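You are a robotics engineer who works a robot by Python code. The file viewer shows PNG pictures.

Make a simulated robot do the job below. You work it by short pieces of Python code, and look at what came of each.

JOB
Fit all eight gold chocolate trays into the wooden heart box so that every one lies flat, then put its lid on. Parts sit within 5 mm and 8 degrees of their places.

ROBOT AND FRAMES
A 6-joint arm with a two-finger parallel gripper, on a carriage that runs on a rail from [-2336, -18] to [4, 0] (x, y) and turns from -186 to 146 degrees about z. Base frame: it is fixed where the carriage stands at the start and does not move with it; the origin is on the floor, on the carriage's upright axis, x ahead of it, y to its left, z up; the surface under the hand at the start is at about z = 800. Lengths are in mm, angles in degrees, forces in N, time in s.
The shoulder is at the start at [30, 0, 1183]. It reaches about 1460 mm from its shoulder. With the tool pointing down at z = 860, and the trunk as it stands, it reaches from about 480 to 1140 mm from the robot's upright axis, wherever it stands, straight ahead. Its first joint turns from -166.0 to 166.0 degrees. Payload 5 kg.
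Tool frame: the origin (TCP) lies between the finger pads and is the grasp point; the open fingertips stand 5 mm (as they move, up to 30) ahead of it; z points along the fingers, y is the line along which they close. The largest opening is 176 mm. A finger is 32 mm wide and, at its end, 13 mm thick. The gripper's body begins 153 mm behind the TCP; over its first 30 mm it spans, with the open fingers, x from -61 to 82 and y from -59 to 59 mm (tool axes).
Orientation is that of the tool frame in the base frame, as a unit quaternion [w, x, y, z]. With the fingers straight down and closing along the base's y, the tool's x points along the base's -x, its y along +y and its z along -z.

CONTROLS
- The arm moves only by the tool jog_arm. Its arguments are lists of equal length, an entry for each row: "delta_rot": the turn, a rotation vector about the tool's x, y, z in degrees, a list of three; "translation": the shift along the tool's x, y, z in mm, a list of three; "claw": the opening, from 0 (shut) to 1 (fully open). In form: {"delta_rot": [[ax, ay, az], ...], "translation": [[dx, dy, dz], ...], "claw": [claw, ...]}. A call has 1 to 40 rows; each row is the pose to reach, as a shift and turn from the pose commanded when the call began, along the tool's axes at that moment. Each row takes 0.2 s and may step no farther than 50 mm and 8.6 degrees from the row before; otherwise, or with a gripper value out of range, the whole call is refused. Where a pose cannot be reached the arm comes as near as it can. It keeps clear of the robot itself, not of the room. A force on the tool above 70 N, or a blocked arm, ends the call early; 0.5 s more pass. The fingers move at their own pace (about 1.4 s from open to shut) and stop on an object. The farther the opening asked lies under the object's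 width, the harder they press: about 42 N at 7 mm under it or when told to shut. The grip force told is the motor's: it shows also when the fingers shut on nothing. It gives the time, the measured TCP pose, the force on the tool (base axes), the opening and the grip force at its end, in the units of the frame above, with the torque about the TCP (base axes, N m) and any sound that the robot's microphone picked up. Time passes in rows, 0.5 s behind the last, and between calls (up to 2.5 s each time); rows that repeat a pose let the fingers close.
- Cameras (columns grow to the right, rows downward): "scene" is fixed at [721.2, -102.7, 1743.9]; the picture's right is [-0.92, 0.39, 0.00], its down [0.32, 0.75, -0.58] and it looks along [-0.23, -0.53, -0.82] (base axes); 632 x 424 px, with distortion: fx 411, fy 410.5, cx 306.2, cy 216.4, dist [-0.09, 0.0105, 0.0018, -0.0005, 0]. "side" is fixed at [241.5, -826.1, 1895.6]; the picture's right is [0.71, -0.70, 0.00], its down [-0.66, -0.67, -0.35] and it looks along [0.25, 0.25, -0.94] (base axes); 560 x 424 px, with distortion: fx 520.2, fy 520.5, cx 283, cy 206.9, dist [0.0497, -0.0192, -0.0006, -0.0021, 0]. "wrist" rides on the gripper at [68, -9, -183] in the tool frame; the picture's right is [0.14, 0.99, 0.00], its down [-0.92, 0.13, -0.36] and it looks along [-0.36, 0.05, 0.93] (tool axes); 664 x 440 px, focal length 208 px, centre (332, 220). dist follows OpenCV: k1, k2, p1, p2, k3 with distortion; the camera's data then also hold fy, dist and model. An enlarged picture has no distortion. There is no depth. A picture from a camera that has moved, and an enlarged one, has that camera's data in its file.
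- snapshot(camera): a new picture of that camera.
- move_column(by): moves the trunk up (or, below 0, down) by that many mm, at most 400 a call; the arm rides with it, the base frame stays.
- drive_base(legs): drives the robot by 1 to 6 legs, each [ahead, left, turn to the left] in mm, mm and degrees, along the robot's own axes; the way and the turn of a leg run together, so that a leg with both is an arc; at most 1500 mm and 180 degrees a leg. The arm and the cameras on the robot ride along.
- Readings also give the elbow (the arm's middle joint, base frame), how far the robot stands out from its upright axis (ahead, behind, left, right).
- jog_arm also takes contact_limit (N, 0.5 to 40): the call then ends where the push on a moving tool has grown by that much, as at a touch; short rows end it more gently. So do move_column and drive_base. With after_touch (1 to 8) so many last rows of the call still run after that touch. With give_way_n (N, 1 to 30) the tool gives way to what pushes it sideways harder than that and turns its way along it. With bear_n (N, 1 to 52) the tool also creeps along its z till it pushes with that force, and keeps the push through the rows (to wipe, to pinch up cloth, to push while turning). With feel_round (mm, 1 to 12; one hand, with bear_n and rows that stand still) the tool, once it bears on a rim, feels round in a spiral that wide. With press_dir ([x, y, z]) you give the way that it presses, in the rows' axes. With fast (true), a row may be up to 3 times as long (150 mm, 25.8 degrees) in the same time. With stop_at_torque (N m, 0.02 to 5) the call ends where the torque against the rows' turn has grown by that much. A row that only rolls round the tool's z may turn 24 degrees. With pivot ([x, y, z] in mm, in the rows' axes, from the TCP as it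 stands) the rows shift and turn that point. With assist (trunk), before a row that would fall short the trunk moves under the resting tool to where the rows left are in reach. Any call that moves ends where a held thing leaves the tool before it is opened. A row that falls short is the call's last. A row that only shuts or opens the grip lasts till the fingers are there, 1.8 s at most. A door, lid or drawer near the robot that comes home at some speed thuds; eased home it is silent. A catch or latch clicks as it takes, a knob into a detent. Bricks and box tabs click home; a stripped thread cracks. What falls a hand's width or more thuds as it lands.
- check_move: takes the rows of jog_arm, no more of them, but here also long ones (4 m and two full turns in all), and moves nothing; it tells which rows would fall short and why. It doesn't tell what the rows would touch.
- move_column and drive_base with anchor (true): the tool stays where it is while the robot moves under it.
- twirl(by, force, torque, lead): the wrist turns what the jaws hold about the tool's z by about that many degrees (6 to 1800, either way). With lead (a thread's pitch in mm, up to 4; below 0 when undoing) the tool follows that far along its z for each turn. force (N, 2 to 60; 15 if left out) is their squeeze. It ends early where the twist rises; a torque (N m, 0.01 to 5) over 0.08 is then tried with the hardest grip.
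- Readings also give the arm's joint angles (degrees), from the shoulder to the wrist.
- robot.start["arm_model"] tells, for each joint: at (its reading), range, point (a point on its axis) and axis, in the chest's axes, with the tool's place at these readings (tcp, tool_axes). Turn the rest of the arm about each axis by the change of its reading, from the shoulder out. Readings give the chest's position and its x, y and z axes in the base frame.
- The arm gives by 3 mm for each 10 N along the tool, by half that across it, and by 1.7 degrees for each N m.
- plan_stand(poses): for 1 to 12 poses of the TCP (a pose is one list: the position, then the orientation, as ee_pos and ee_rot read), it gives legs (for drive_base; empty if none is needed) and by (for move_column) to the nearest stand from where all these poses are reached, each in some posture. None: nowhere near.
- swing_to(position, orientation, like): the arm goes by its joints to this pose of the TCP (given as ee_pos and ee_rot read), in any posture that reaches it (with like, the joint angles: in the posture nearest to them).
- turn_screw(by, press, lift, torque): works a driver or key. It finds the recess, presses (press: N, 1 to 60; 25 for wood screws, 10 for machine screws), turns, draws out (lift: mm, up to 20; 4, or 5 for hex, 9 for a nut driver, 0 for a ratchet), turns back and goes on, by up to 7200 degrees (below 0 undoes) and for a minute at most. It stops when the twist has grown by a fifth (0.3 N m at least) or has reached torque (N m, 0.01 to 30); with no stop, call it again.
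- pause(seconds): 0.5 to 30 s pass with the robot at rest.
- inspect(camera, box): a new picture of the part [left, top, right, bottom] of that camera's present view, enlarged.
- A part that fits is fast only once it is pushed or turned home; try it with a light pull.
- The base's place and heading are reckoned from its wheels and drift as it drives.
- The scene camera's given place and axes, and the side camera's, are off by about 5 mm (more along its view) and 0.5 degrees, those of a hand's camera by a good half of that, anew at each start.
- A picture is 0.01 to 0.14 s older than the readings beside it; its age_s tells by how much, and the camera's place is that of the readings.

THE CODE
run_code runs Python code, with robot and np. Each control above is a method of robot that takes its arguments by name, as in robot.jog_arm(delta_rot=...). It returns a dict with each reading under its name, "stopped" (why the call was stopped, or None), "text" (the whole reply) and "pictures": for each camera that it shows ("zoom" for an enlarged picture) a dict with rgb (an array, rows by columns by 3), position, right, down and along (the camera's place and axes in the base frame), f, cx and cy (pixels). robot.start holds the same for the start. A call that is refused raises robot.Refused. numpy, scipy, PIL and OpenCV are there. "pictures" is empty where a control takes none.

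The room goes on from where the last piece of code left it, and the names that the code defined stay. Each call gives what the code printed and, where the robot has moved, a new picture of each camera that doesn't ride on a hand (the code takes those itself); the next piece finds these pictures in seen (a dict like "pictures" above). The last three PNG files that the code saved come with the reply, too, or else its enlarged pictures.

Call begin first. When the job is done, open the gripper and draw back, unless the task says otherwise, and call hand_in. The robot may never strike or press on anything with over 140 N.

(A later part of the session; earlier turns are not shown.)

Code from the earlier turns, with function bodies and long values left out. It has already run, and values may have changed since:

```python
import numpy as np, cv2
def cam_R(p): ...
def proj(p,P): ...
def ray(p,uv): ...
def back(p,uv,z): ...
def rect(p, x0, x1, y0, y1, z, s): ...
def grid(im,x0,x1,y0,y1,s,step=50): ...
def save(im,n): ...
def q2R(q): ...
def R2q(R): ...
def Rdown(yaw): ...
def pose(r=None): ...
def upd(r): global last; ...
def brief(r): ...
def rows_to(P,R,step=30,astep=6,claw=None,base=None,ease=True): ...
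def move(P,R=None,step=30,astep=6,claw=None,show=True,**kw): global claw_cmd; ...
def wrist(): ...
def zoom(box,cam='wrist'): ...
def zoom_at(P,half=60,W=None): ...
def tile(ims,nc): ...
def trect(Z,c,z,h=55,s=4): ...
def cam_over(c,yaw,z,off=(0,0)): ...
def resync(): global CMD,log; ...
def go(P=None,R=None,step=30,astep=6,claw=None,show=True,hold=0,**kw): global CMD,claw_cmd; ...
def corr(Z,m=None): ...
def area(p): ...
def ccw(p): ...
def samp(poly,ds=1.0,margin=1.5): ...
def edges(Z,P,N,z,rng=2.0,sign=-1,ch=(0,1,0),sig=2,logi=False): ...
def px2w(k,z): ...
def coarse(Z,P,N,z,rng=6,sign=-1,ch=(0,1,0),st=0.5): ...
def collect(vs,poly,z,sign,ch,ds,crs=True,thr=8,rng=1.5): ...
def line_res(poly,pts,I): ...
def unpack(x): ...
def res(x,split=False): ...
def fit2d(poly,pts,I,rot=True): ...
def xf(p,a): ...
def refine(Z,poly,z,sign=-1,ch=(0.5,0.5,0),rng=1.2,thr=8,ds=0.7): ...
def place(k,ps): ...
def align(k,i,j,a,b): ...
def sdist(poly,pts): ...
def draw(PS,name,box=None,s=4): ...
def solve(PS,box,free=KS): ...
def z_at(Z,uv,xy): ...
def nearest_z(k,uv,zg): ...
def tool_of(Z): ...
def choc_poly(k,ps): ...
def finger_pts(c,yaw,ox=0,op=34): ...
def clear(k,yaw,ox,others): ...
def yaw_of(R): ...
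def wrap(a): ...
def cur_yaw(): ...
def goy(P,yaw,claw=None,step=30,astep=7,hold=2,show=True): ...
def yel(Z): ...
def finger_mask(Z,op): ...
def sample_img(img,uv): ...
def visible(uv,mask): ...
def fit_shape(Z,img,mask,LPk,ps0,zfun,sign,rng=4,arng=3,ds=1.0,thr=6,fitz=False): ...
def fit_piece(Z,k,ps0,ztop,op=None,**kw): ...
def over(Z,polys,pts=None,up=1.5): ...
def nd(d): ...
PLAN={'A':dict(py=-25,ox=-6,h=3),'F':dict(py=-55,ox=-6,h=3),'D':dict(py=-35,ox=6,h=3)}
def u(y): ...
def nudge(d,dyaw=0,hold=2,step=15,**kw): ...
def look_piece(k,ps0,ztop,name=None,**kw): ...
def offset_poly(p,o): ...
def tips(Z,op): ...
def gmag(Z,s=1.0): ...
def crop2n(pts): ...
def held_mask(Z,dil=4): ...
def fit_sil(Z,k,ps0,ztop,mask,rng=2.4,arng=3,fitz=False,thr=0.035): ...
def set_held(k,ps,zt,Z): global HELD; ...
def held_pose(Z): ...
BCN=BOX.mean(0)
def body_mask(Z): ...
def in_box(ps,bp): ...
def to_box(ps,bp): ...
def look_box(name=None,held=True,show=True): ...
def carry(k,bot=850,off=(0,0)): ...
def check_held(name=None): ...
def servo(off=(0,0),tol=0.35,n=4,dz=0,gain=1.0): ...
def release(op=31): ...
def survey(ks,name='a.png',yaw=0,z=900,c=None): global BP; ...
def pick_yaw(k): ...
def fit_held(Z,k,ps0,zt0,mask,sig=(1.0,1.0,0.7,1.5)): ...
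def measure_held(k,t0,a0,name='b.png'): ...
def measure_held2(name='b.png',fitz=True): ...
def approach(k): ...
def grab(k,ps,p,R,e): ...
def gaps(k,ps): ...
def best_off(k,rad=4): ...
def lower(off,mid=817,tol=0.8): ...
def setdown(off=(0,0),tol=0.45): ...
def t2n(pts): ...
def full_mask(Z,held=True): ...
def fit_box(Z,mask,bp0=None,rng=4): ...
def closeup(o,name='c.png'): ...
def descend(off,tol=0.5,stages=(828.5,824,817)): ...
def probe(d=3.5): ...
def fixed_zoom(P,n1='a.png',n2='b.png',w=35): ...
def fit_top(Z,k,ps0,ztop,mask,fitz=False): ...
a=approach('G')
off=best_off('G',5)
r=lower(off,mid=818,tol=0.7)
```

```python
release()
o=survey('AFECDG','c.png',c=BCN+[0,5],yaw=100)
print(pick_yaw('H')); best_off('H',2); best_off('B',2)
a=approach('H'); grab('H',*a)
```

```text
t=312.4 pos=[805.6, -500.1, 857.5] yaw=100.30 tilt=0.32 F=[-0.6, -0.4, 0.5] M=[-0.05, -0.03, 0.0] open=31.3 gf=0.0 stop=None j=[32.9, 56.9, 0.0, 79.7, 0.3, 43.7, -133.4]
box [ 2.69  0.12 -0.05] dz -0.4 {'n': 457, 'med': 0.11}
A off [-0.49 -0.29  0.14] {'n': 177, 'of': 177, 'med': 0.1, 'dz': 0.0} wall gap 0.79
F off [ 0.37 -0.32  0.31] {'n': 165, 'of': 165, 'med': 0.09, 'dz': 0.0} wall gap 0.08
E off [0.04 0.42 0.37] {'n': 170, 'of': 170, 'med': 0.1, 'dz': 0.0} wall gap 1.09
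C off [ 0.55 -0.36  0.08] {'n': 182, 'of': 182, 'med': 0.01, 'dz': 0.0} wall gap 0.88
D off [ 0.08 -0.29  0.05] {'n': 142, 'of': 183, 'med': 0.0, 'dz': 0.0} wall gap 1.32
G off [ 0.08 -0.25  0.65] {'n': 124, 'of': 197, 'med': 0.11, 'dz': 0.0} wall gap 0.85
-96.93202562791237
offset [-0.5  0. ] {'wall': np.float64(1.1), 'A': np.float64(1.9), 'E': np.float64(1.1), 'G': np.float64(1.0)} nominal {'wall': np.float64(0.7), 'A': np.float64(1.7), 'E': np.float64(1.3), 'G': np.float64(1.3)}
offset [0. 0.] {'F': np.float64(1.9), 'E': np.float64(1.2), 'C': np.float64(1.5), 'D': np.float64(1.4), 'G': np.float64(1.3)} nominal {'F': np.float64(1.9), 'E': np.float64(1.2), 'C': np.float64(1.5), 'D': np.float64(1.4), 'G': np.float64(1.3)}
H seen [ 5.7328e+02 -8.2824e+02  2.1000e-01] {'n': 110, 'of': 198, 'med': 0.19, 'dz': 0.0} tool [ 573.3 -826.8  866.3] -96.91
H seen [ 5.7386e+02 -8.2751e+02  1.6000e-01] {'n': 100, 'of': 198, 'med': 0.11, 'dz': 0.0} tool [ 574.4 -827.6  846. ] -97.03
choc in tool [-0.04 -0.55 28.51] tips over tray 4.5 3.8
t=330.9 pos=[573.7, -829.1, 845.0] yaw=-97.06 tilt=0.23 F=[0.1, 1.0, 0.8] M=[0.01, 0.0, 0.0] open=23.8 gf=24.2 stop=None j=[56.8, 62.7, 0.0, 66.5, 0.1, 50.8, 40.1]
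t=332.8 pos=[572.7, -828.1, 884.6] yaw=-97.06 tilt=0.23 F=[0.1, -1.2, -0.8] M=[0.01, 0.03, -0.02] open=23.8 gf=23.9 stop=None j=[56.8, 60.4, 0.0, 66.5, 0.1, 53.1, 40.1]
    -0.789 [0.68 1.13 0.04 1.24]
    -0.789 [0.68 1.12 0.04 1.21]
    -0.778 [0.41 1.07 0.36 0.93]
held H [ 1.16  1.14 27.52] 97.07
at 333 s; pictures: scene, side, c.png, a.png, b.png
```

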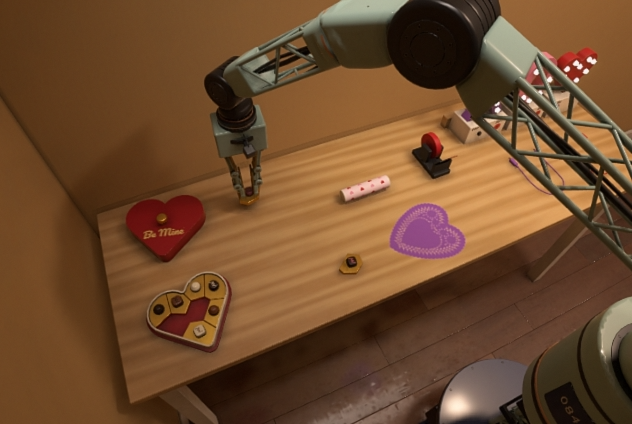

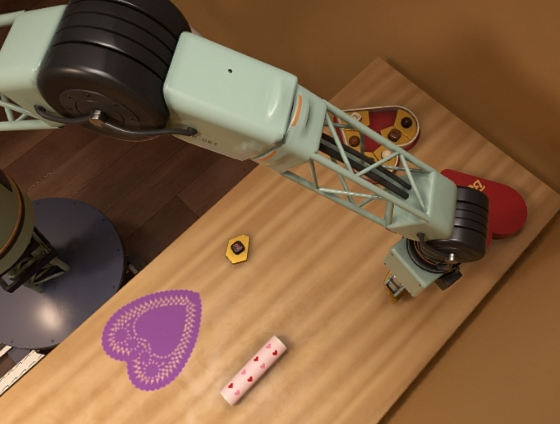

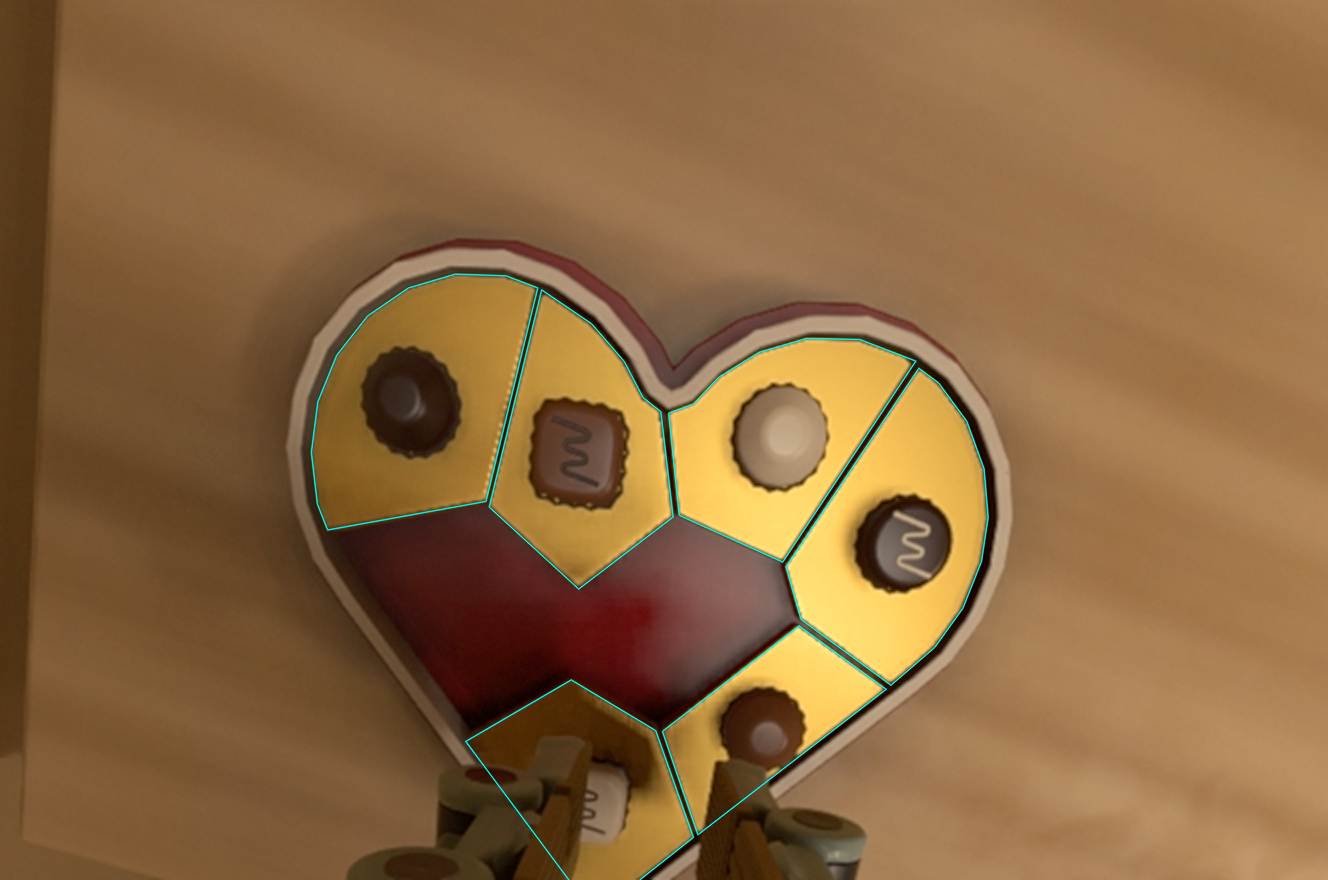

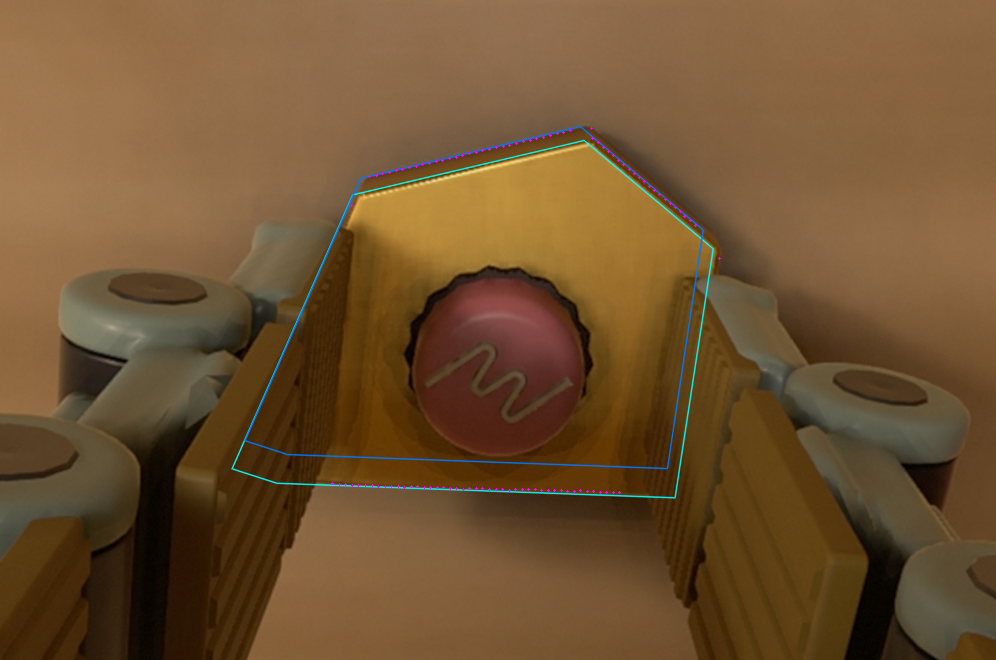

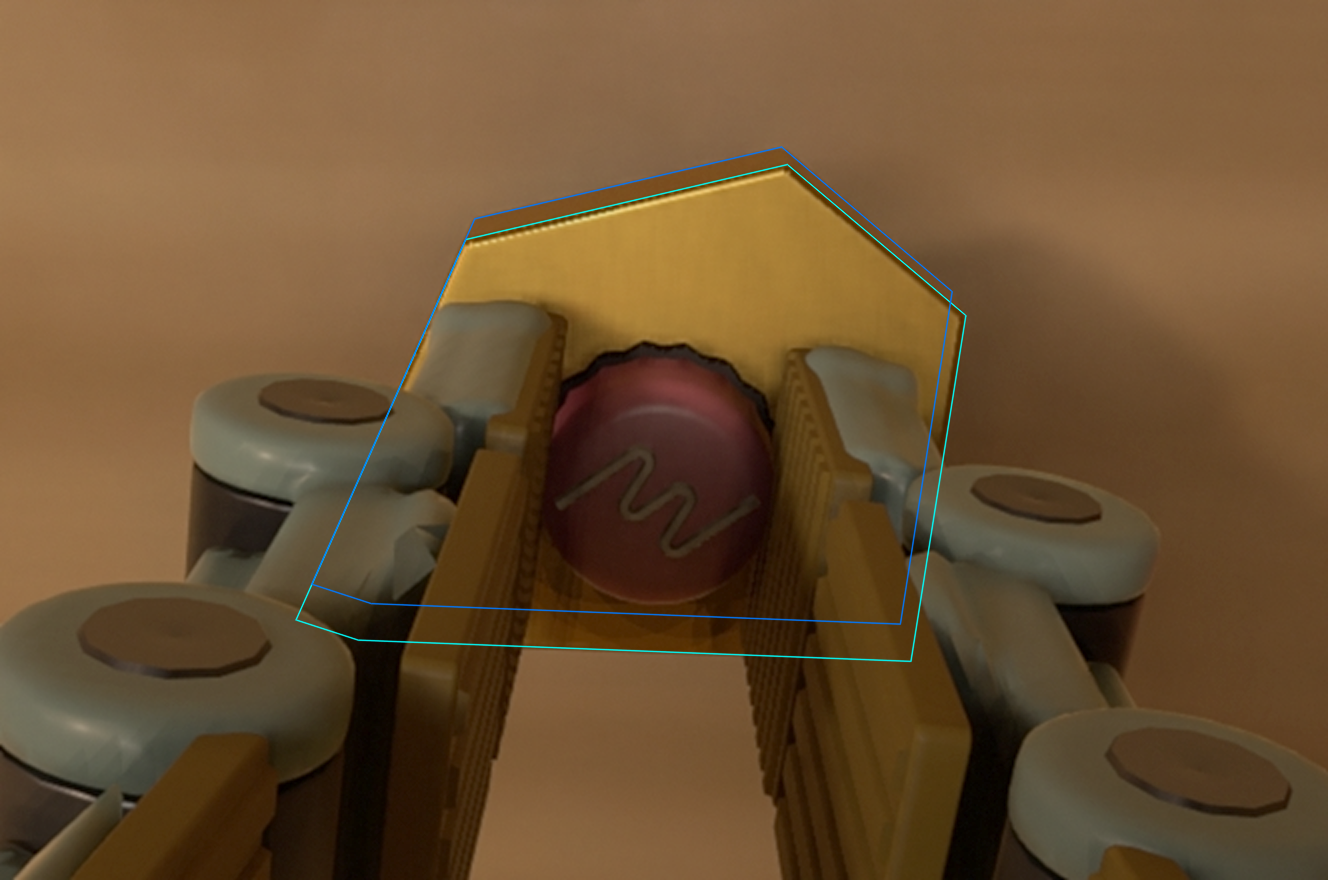

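```python
off=np.array([-0.6,-0.3])
carry('H',848,off)
o=look_box(); e=o['err']+np.r_[off,0]; nudge([*e[:2],833-o['bot']],e[2],show=False,step=6)
o=servo(off,tol=0.45,gain=0.85); closeup(o); look_box('a.png',show=False); print({a:round(b,1) for a,b in gaps('H',o['ps']).items() if b<5})
```

```text
t=339.7 pos=[857.7, -543.3, 886.6] yaw=44.82 tilt=0.46 F=[1.2, -0.2, -0.4] M=[0.02, -0.01, 0.05] open=23.8 gf=23.9 stop=None j=[33.4, 60.3, 0.0, 66.5, 0.4, 53.0, -78.6]
box [ 0.29 -0.51  0.01] dz 0.1 {'n': 511, 'med': 0.2} | to go [-0.35  0.31 -0.02] bottom z 847.1
box [ 0.86 -1.67  0.07] dz 0.0 {'n': 517, 'med': 0.2} | to go [ 0.17  0.08 -0.  ] bottom z 833.3
   F [-0.3, 0.7, 0.2]
box [0.88 0.35 0.11] dz 0.2 {'n': 517, 'med': 0.2} | to go [ 1.09 -0.43 -0.03] bottom z 833.6
   F [-0.3, -0.1, -0.1]
box [ 1.31  1.36 -0.01] dz -0.7 {'n': 519, 'med': 0.2} | to go [ 0.12  0.01 -0.03] bottom z 833.5
   F [-0.1, -0.2, -0.1]
box [1.03 0.08 0.16] dz 0.1 {'n': 517, 'med': 0.2} | to go [ 0.41  0.91 -0.01] bottom z 833.4
   F [-1.2, -0.5, -0.1]
box [ 1.51 -0.24  0.07] dz -1.2 {'n': 518, 'med': 0.2} | to go [ 0.03 -0.06 -0.03] bottom z 833.3
{'wall': np.float64(0.7), 'A': np.float64(1.8), 'E': np.float64(1.4), 'G': np.float64(1.3)}
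at 344 s; pictures: scene, side, c.png, a.png
```

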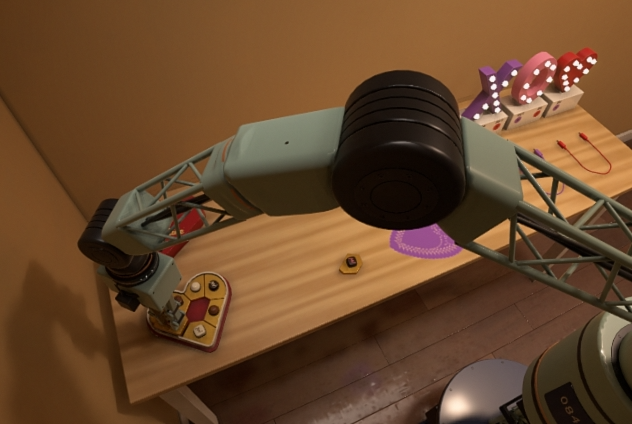

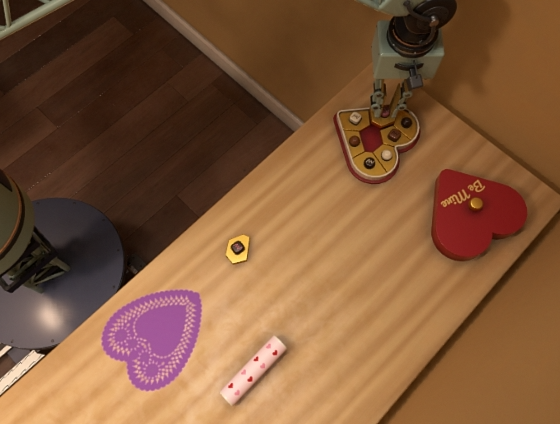

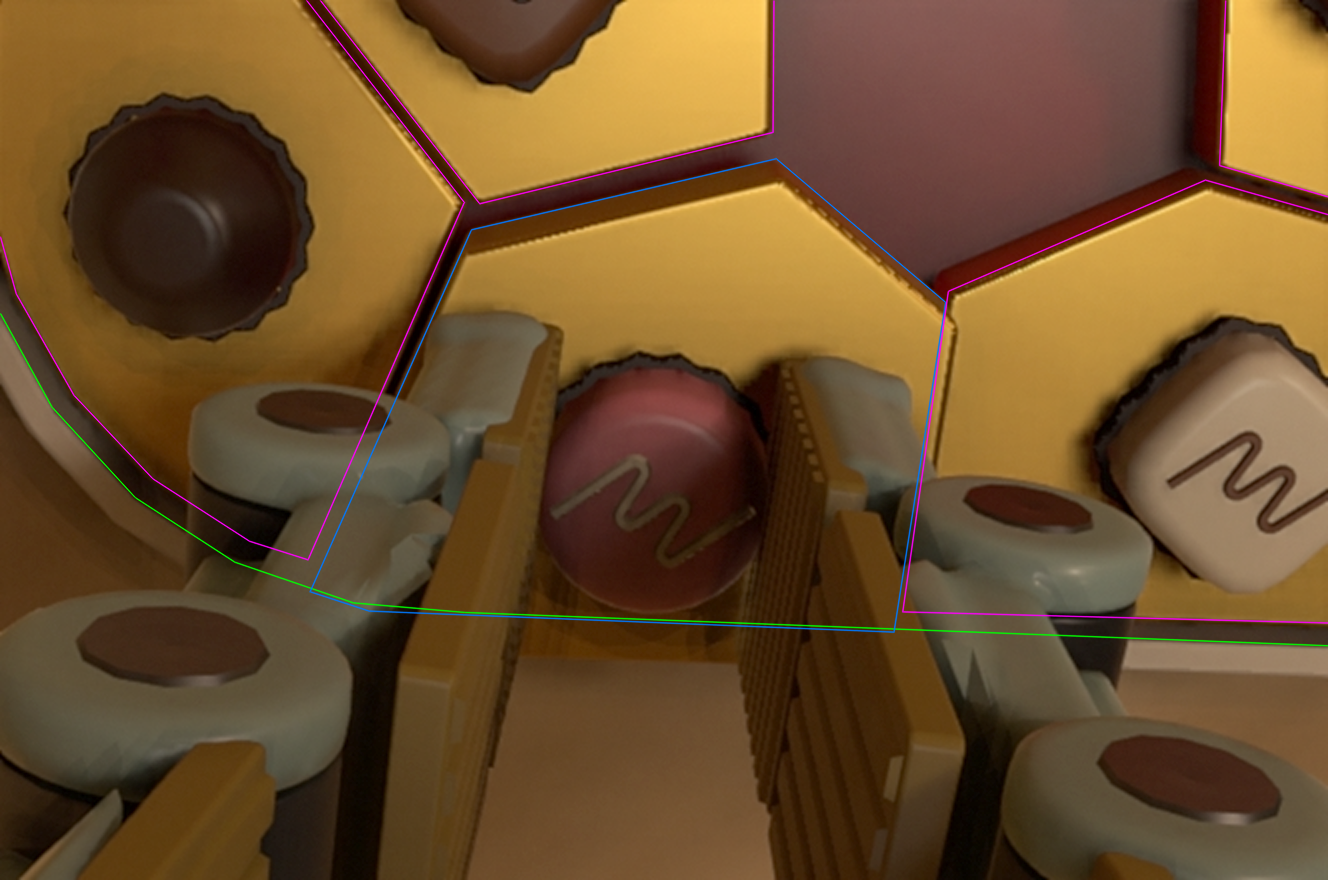

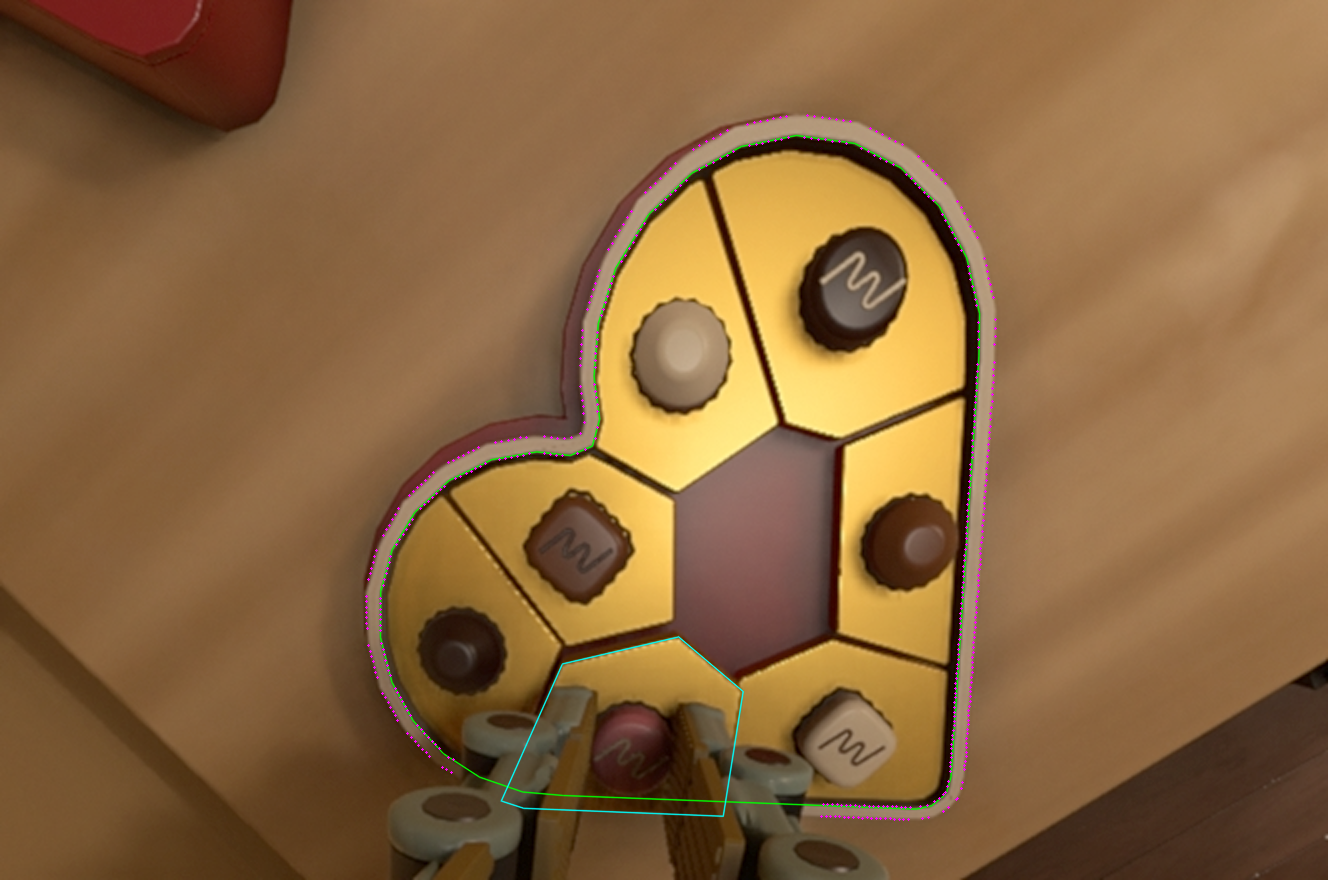

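```python
r=nudge([-0.4,-0.4,-4.8],step=1.2,hold=0,contact_limit=3); upd(robot.pause(seconds=0.5))
o=look_box(); print({a:round(b,1) for a,b in gaps('H',o['ps']).items() if b<5})
if not r['stopped']:
    e=o['err']+[-0.2,-0.2,0]
    r=nudge([*(e[:2]*0.5),-10],step=1.2,hold=0,contact_limit=3); upd(robot.pause(seconds=0.5))
    o=look_box(); print({a:round(b,1) for a,b in gaps('H',o['ps']).items() if b<5})
closeup(o)
```

```text
t=345.7 pos=[855.9, -543.1, 868.1] yaw=44.92 tilt=0.34 F=[0.1, 0.4, 0.6] M=[0.01, -0.01, -0.01] open=23.8 gf=24.4 stop=None j=[33.5, 61.2, 0.0, 67.0, 0.4, 51.6, -78.6]
box [ 1.51 -1.34  0.02] dz -0.8 {'n': 515, 'med': 0.2} | to go [ 1.33  0.54 -0.01] bottom z 828.7
{'wall': np.float64(2.0), 'A': np.float64(1.8), 'E': np.float64(0.3), 'G': np.float64(0.7)}
t=347.6 pos=[856.1, -543.6, 866.4] yaw=44.92 tilt=0.34 F=[-0.7, -0.5, -0.9] M=[0.01, 0.0, -0.02] open=23.8 gf=24.1 stop=stopped in row 5: the force on the tool changed by as much as was asked; the commanded pose now lies on the row's line, as far along as the tool got j=[33.4, 61.3, 0.0, 66.9, 0.4, 51.6, -78.6]
box [ 0.19 -1.15  0.03] dz -0.1 {'n': 509, 'med': 0.2} | to go [ 1.31  0.48 -0.01] bottom z 826.9
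{'wall': np.float64(2.0), 'A': np.float64(1.9), 'E': np.float64(0.3), 'G': np.float64(0.7)}
at 348 s; pictures: scene, side, c.png
```

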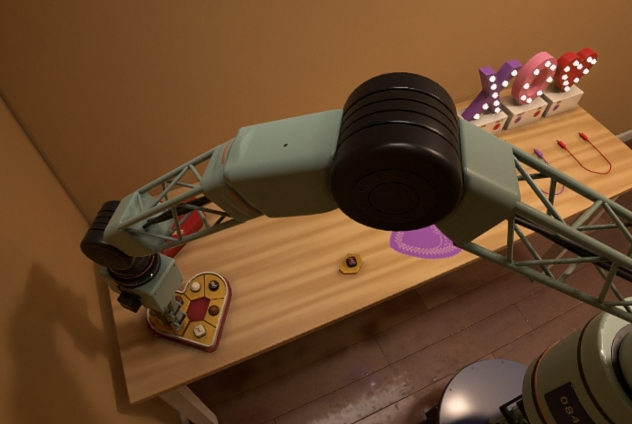

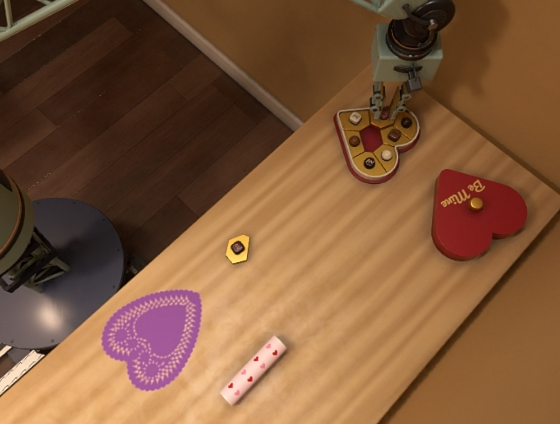

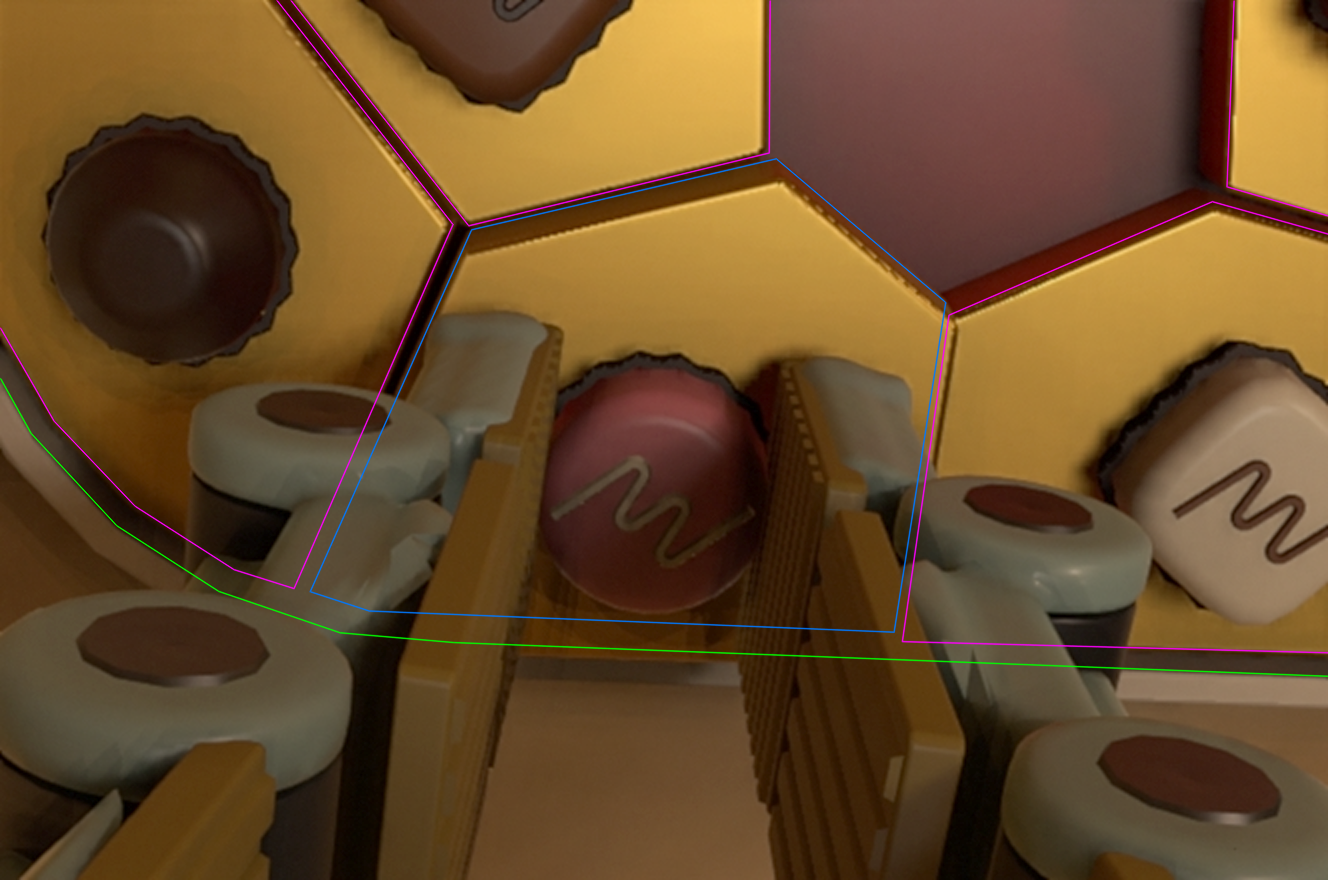

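```python
nudge([1.2,0.3,1.2],show=False)
o=servo((0,-0.1),tol=0.45,n=4,gain=0.8); print({a:round(b,1) for a,b in gaps('H',o['ps']).items() if b<5})
r=nudge([0,0,818-o['bot']],step=1.2,hold=0,contact_limit=3); upd(robot.pause(seconds=0.5))
o=look_box(); print({a:round(b,1) for a,b in gaps('H',o['ps']).items() if b<5}); closeup(o)
```

```text
box [ 0.56 -0.93  0.12] dz -0.2 {'n': 513, 'med': 0.2} | to go [ 0.32  0.89 -0.03] bottom z 827.7
   F [-0.3, -0.9, 0.2]
box [1.75 0.76 0.11] dz 0.7 {'n': 519, 'med': 0.2} | to go [-0.56  0.05 -0.02] bottom z 828.4
   F [0.2, -0.1, 0.4]
box [0.84 0.33 0.04] dz -0.0 {'n': 517, 'med': 0.2} | to go [ 0.26 -0.26  0.  ] bottom z 828.3
{'wall': np.float64(0.7), 'A': np.float64(2.0), 'E': np.float64(1.4), 'G': np.float64(1.0)}
t=352.9 pos=[856.4, -542.5, 859.2] yaw=44.82 tilt=0.46 F=[-0.3, 0.1, 0.1] M=[-0.05, -0.01, 0.0] open=23.8 gf=24.4 stop=None j=[33.4, 61.7, 0.0, 67.2, 0.4, 50.9, -78.6]
box [ 1.46 -1.07  0.11] dz -0.1 {'n': 502, 'med': 0.2} | to go [ 1.34 -0.92 -0.03] bottom z 817.7
{'wall': np.float64(0.9), 'A': np.float64(3.1), 'E': np.float64(1.6), 'G': np.float64(-0.3)}
at 353 s; pictures: scene, side, c.png
```

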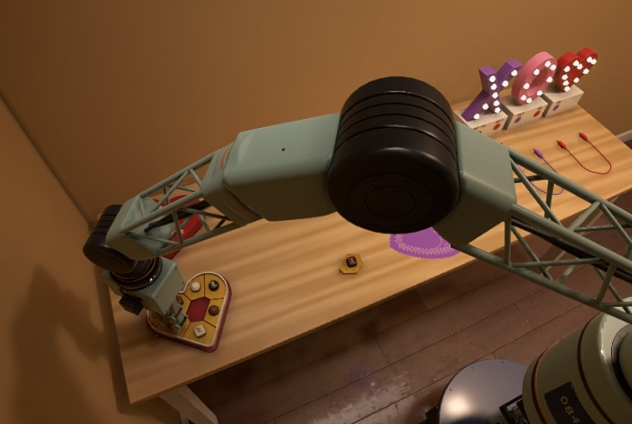

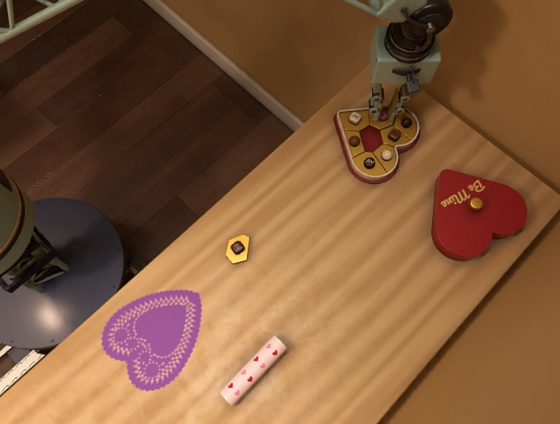

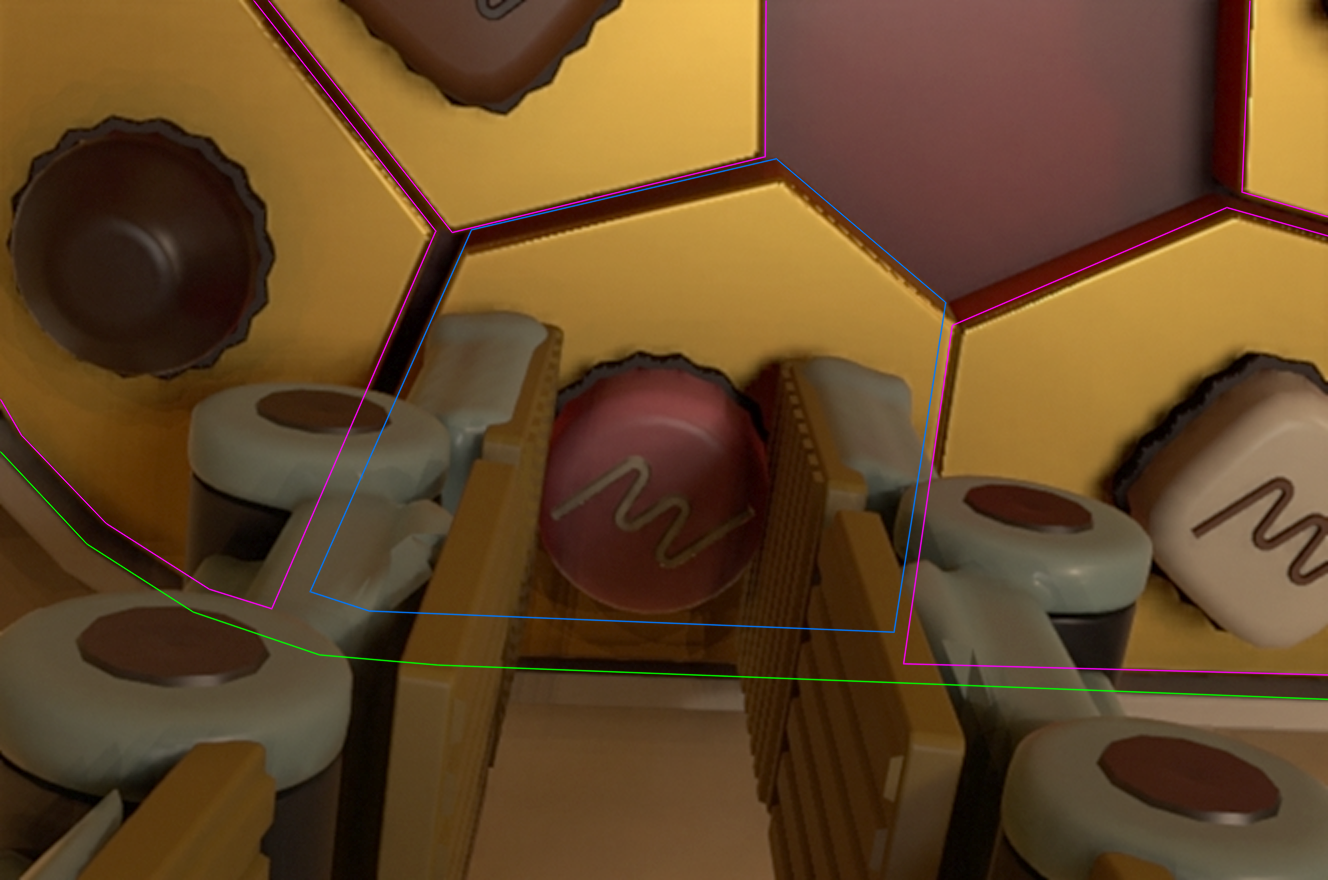

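```python
o=setdown((0.3,-0.2))
release()
o=survey('AFECDGH','c.png',c=BCN+[0,0],yaw=10,z=910)
best_off('B',2)
```

```text
box [ 1.46 -1.05  0.12] dz -0.1 {'n': 503, 'med': 0.2} | to go [ 1.33 -0.89 -0.02] bottom z 817.7
   F [0.4, 0.7, -0.7]
box [0.2  0.39 0.11] dz 0.6 {'n': 506, 'med': 0.2} | to go [-0.95  0.94  0.  ] bottom z 817.7
   F [0.5, -0.3, 0.4]
box [0.17 0.4  0.11] dz 0.4 {'n': 506, 'med': 0.2} | to go [-0.92  0.99  0.01] bottom z 817.8
t=356.6 pos=[858.5, -543.4, 855.2] yaw=44.92 tilt=0.23 F=[-0.5, 0.0, -0.5] M=[0.01, 0.0, 0.02] open=23.8 gf=24.0 stop=stopped in row 5: the force on the tool changed by as much as was asked; the commanded pose now lies on the row's line, as far along as the tool got j=[33.4, 62.1, 0.0, 66.6, 0.4, 51.2, -78.6]
box [ 1.54 -1.2  -0.01] dz 0.3 {'n': 510, 'med': 0.2} | to go [-0.53  0.76 -0.03] bottom z 815.1
   F [-0.2, 0.5, -0.3]
box [ 0.48 -1.04  0.04] dz 0.1 {'n': 515, 'med': 0.2} | to go [-0.04 -0.55 -0.01] bottom z 815.0
   F [0.1, -0.5, 1.0]
box [ 1.41 -0.64  0.03] dz 0.1 {'n': 516, 'med': 0.2} | to go [-0.68  0.78 -0.  ] bottom z 816.0
   F [0.0, -0.3, 0.3]
box [ 1.38 -0.66  0.02] dz 0.0 {'n': 516, 'med': 0.2} | to go [-0.68  0.75 -0.01] bottom z 816.1
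in-hand change [-0.24  0.53 -0.02] {'n': 140, 'of': 286, 'med': 0.05, 'dz': 0.0}
t=359.8 pos=[858.8, -544.1, 856.0] yaw=44.92 tilt=0.34 F=[0.0, -0.3, 0.3] M=[0.01, 0.03, -0.04] open=23.8 gf=24.5 stop=None j=[33.4, 62.1, 0.0, 66.6, 0.4, 51.2, -78.6]
t=361.2 pos=[859.4, -543.6, 856.1] yaw=44.82 tilt=0.26 F=[-0.4, -0.2, 0.4] M=[0.01, 0.0, 0.04] open=31.3 gf=0.1 stop=None j=[33.3, 62.2, 0.0, 66.4, 0.4, 51.5, -78.5]
box [ 0.4  -0.38  0.05] dz -0.5 {'n': 544, 'med': 0.2}
A off [ 0.03 -0.48 -0.2 ] {'n': 132, 'of': 177, 'med': 0.01, 'dz': 0.0} wall gap 0.63
F off [ 0.7  -0.21  0.15] {'n': 165, 'of': 165, 'med': 0.1, 'dz': 0.0} wall gap 0.31
E off [0.5  0.38 0.15] {'n': 170, 'of': 170, 'med': 0.02, 'dz': 0.0} wall gap 0.96
C off [ 0.87 -0.13 -0.19] {'n': 182, 'of': 182, 'med': 0.05, 'dz': 0.0} wall gap 1.09
D off [ 0.6  -0.02 -0.11] {'n': 183, 'of': 183, 'med': 0.1, 'dz': 0.0} wall gap 1.54
G off [0.24 0.42 0.16] {'n': 197, 'of': 197, 'med': 0.1, 'dz': 0.0} wall gap 0.48
H off [ 0.54 -0.75  0.03] {'n': 156, 'of': 193, 'med': 0.0, 'dz': 0.0} wall gap 0.91
offset [0.5 0. ] {'F': np.float64(1.9), 'E': np.float64(1.3), 'C': np.float64(1.4), 'D': np.float64(1.5), 'G': np.float64(2.0), 'H': np.float64(1.6)} nominal {'F': np.float64(1.8), 'E': np.float64(1.7), 'C': np.float64(1.0), 'D': np.float64(1.1), 'G': np.float64(2.1), 'H': np.float64(2.1)}
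at 366 s; pictures: scene, side, a.png, b.png, c.png
```

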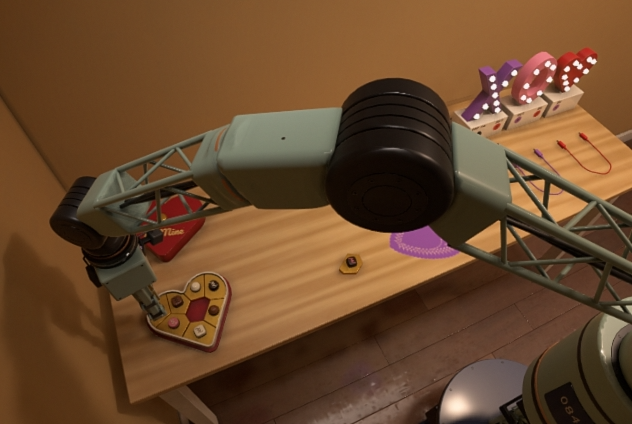

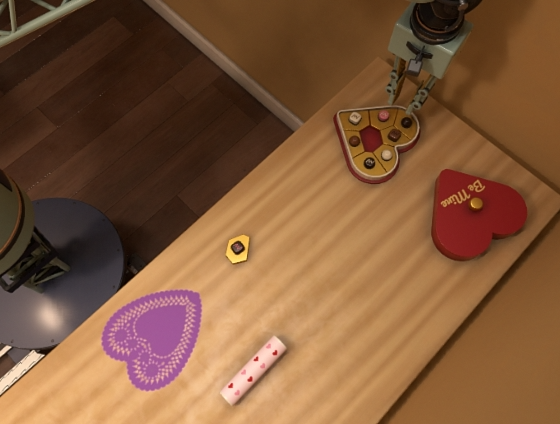

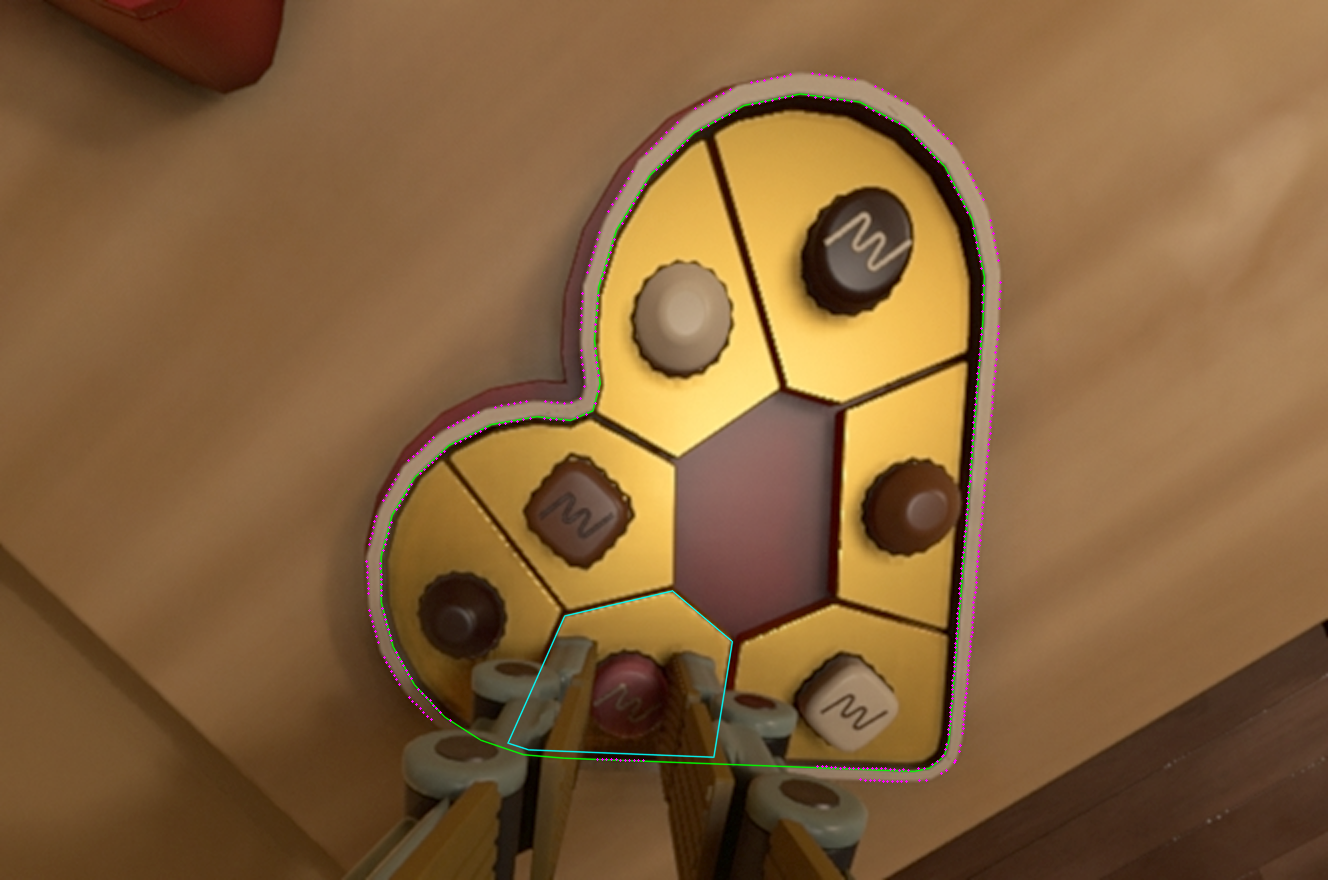

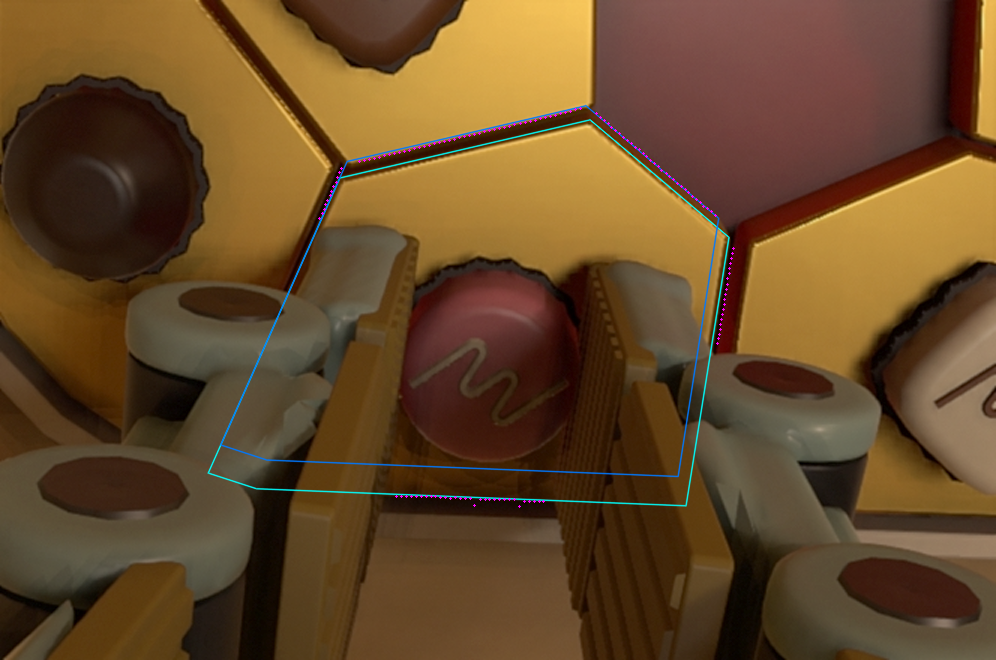

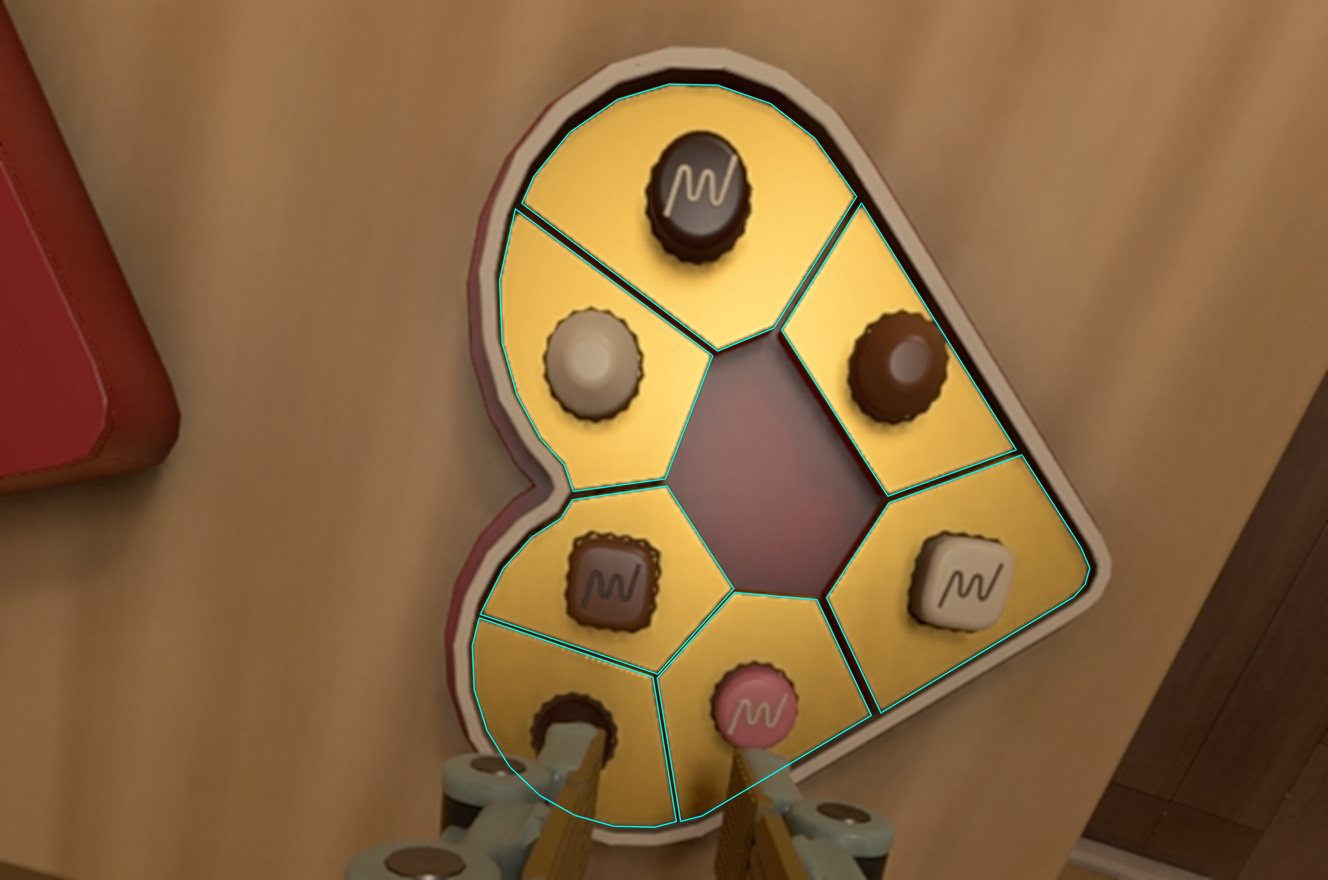

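```python
PLAN['B'].update(h=6,ox=2.0)
print(pick_yaw('B'))
a=approach('B'); grab('B',*a)
```

```text
-188.2
B seen [ 398.37 -533.02    0.82] {'n': 126, 'of': 176, 'med': 0.2, 'dz': 0.0} tool [ 398.6 -531.6  869.3] 171.87
B seen [ 398.1  -532.54    0.93] {'n': 115, 'of': 176, 'med': 0.29, 'dz': 0.0} tool [ 395.6 -532.9  847.6] 171.79
choc in tool [ 2.53 -0.59 30.05] tips over tray 6.1 5.7
t=379.5 pos=[396.7, -531.6, 849.3] yaw=171.74 tilt=0.41 F=[-0.4, -0.2, -0.7] M=[-0.02, -0.02, 0.01] open=23.3 gf=24.0 stop=None j=[55.5, 43.5, 0.0, 121.1, 0.0, 15.7, 132.7]
t=381.5 pos=[395.5, -532.9, 888.7] yaw=171.74 tilt=0.41 F=[0.4, -0.4, 0.7] M=[0.04, -0.01, 0.01] open=23.3 gf=23.8 stop=None j=[55.5, 40.0, 0.0, 121.0, 0.0, 19.4, 132.7]
    -0.751 [-0.1  -0.02  0.1  -1.87]
    -0.751 [-0.1  -0.02  0.1  -1.88]
    -0.745 [ 0.08 -0.02 -0.1  -0.33]
held B [ 2.44  0.64 31.9 ] -171.68
at 382 s; pictures: scene, side, a.png, b.png
```

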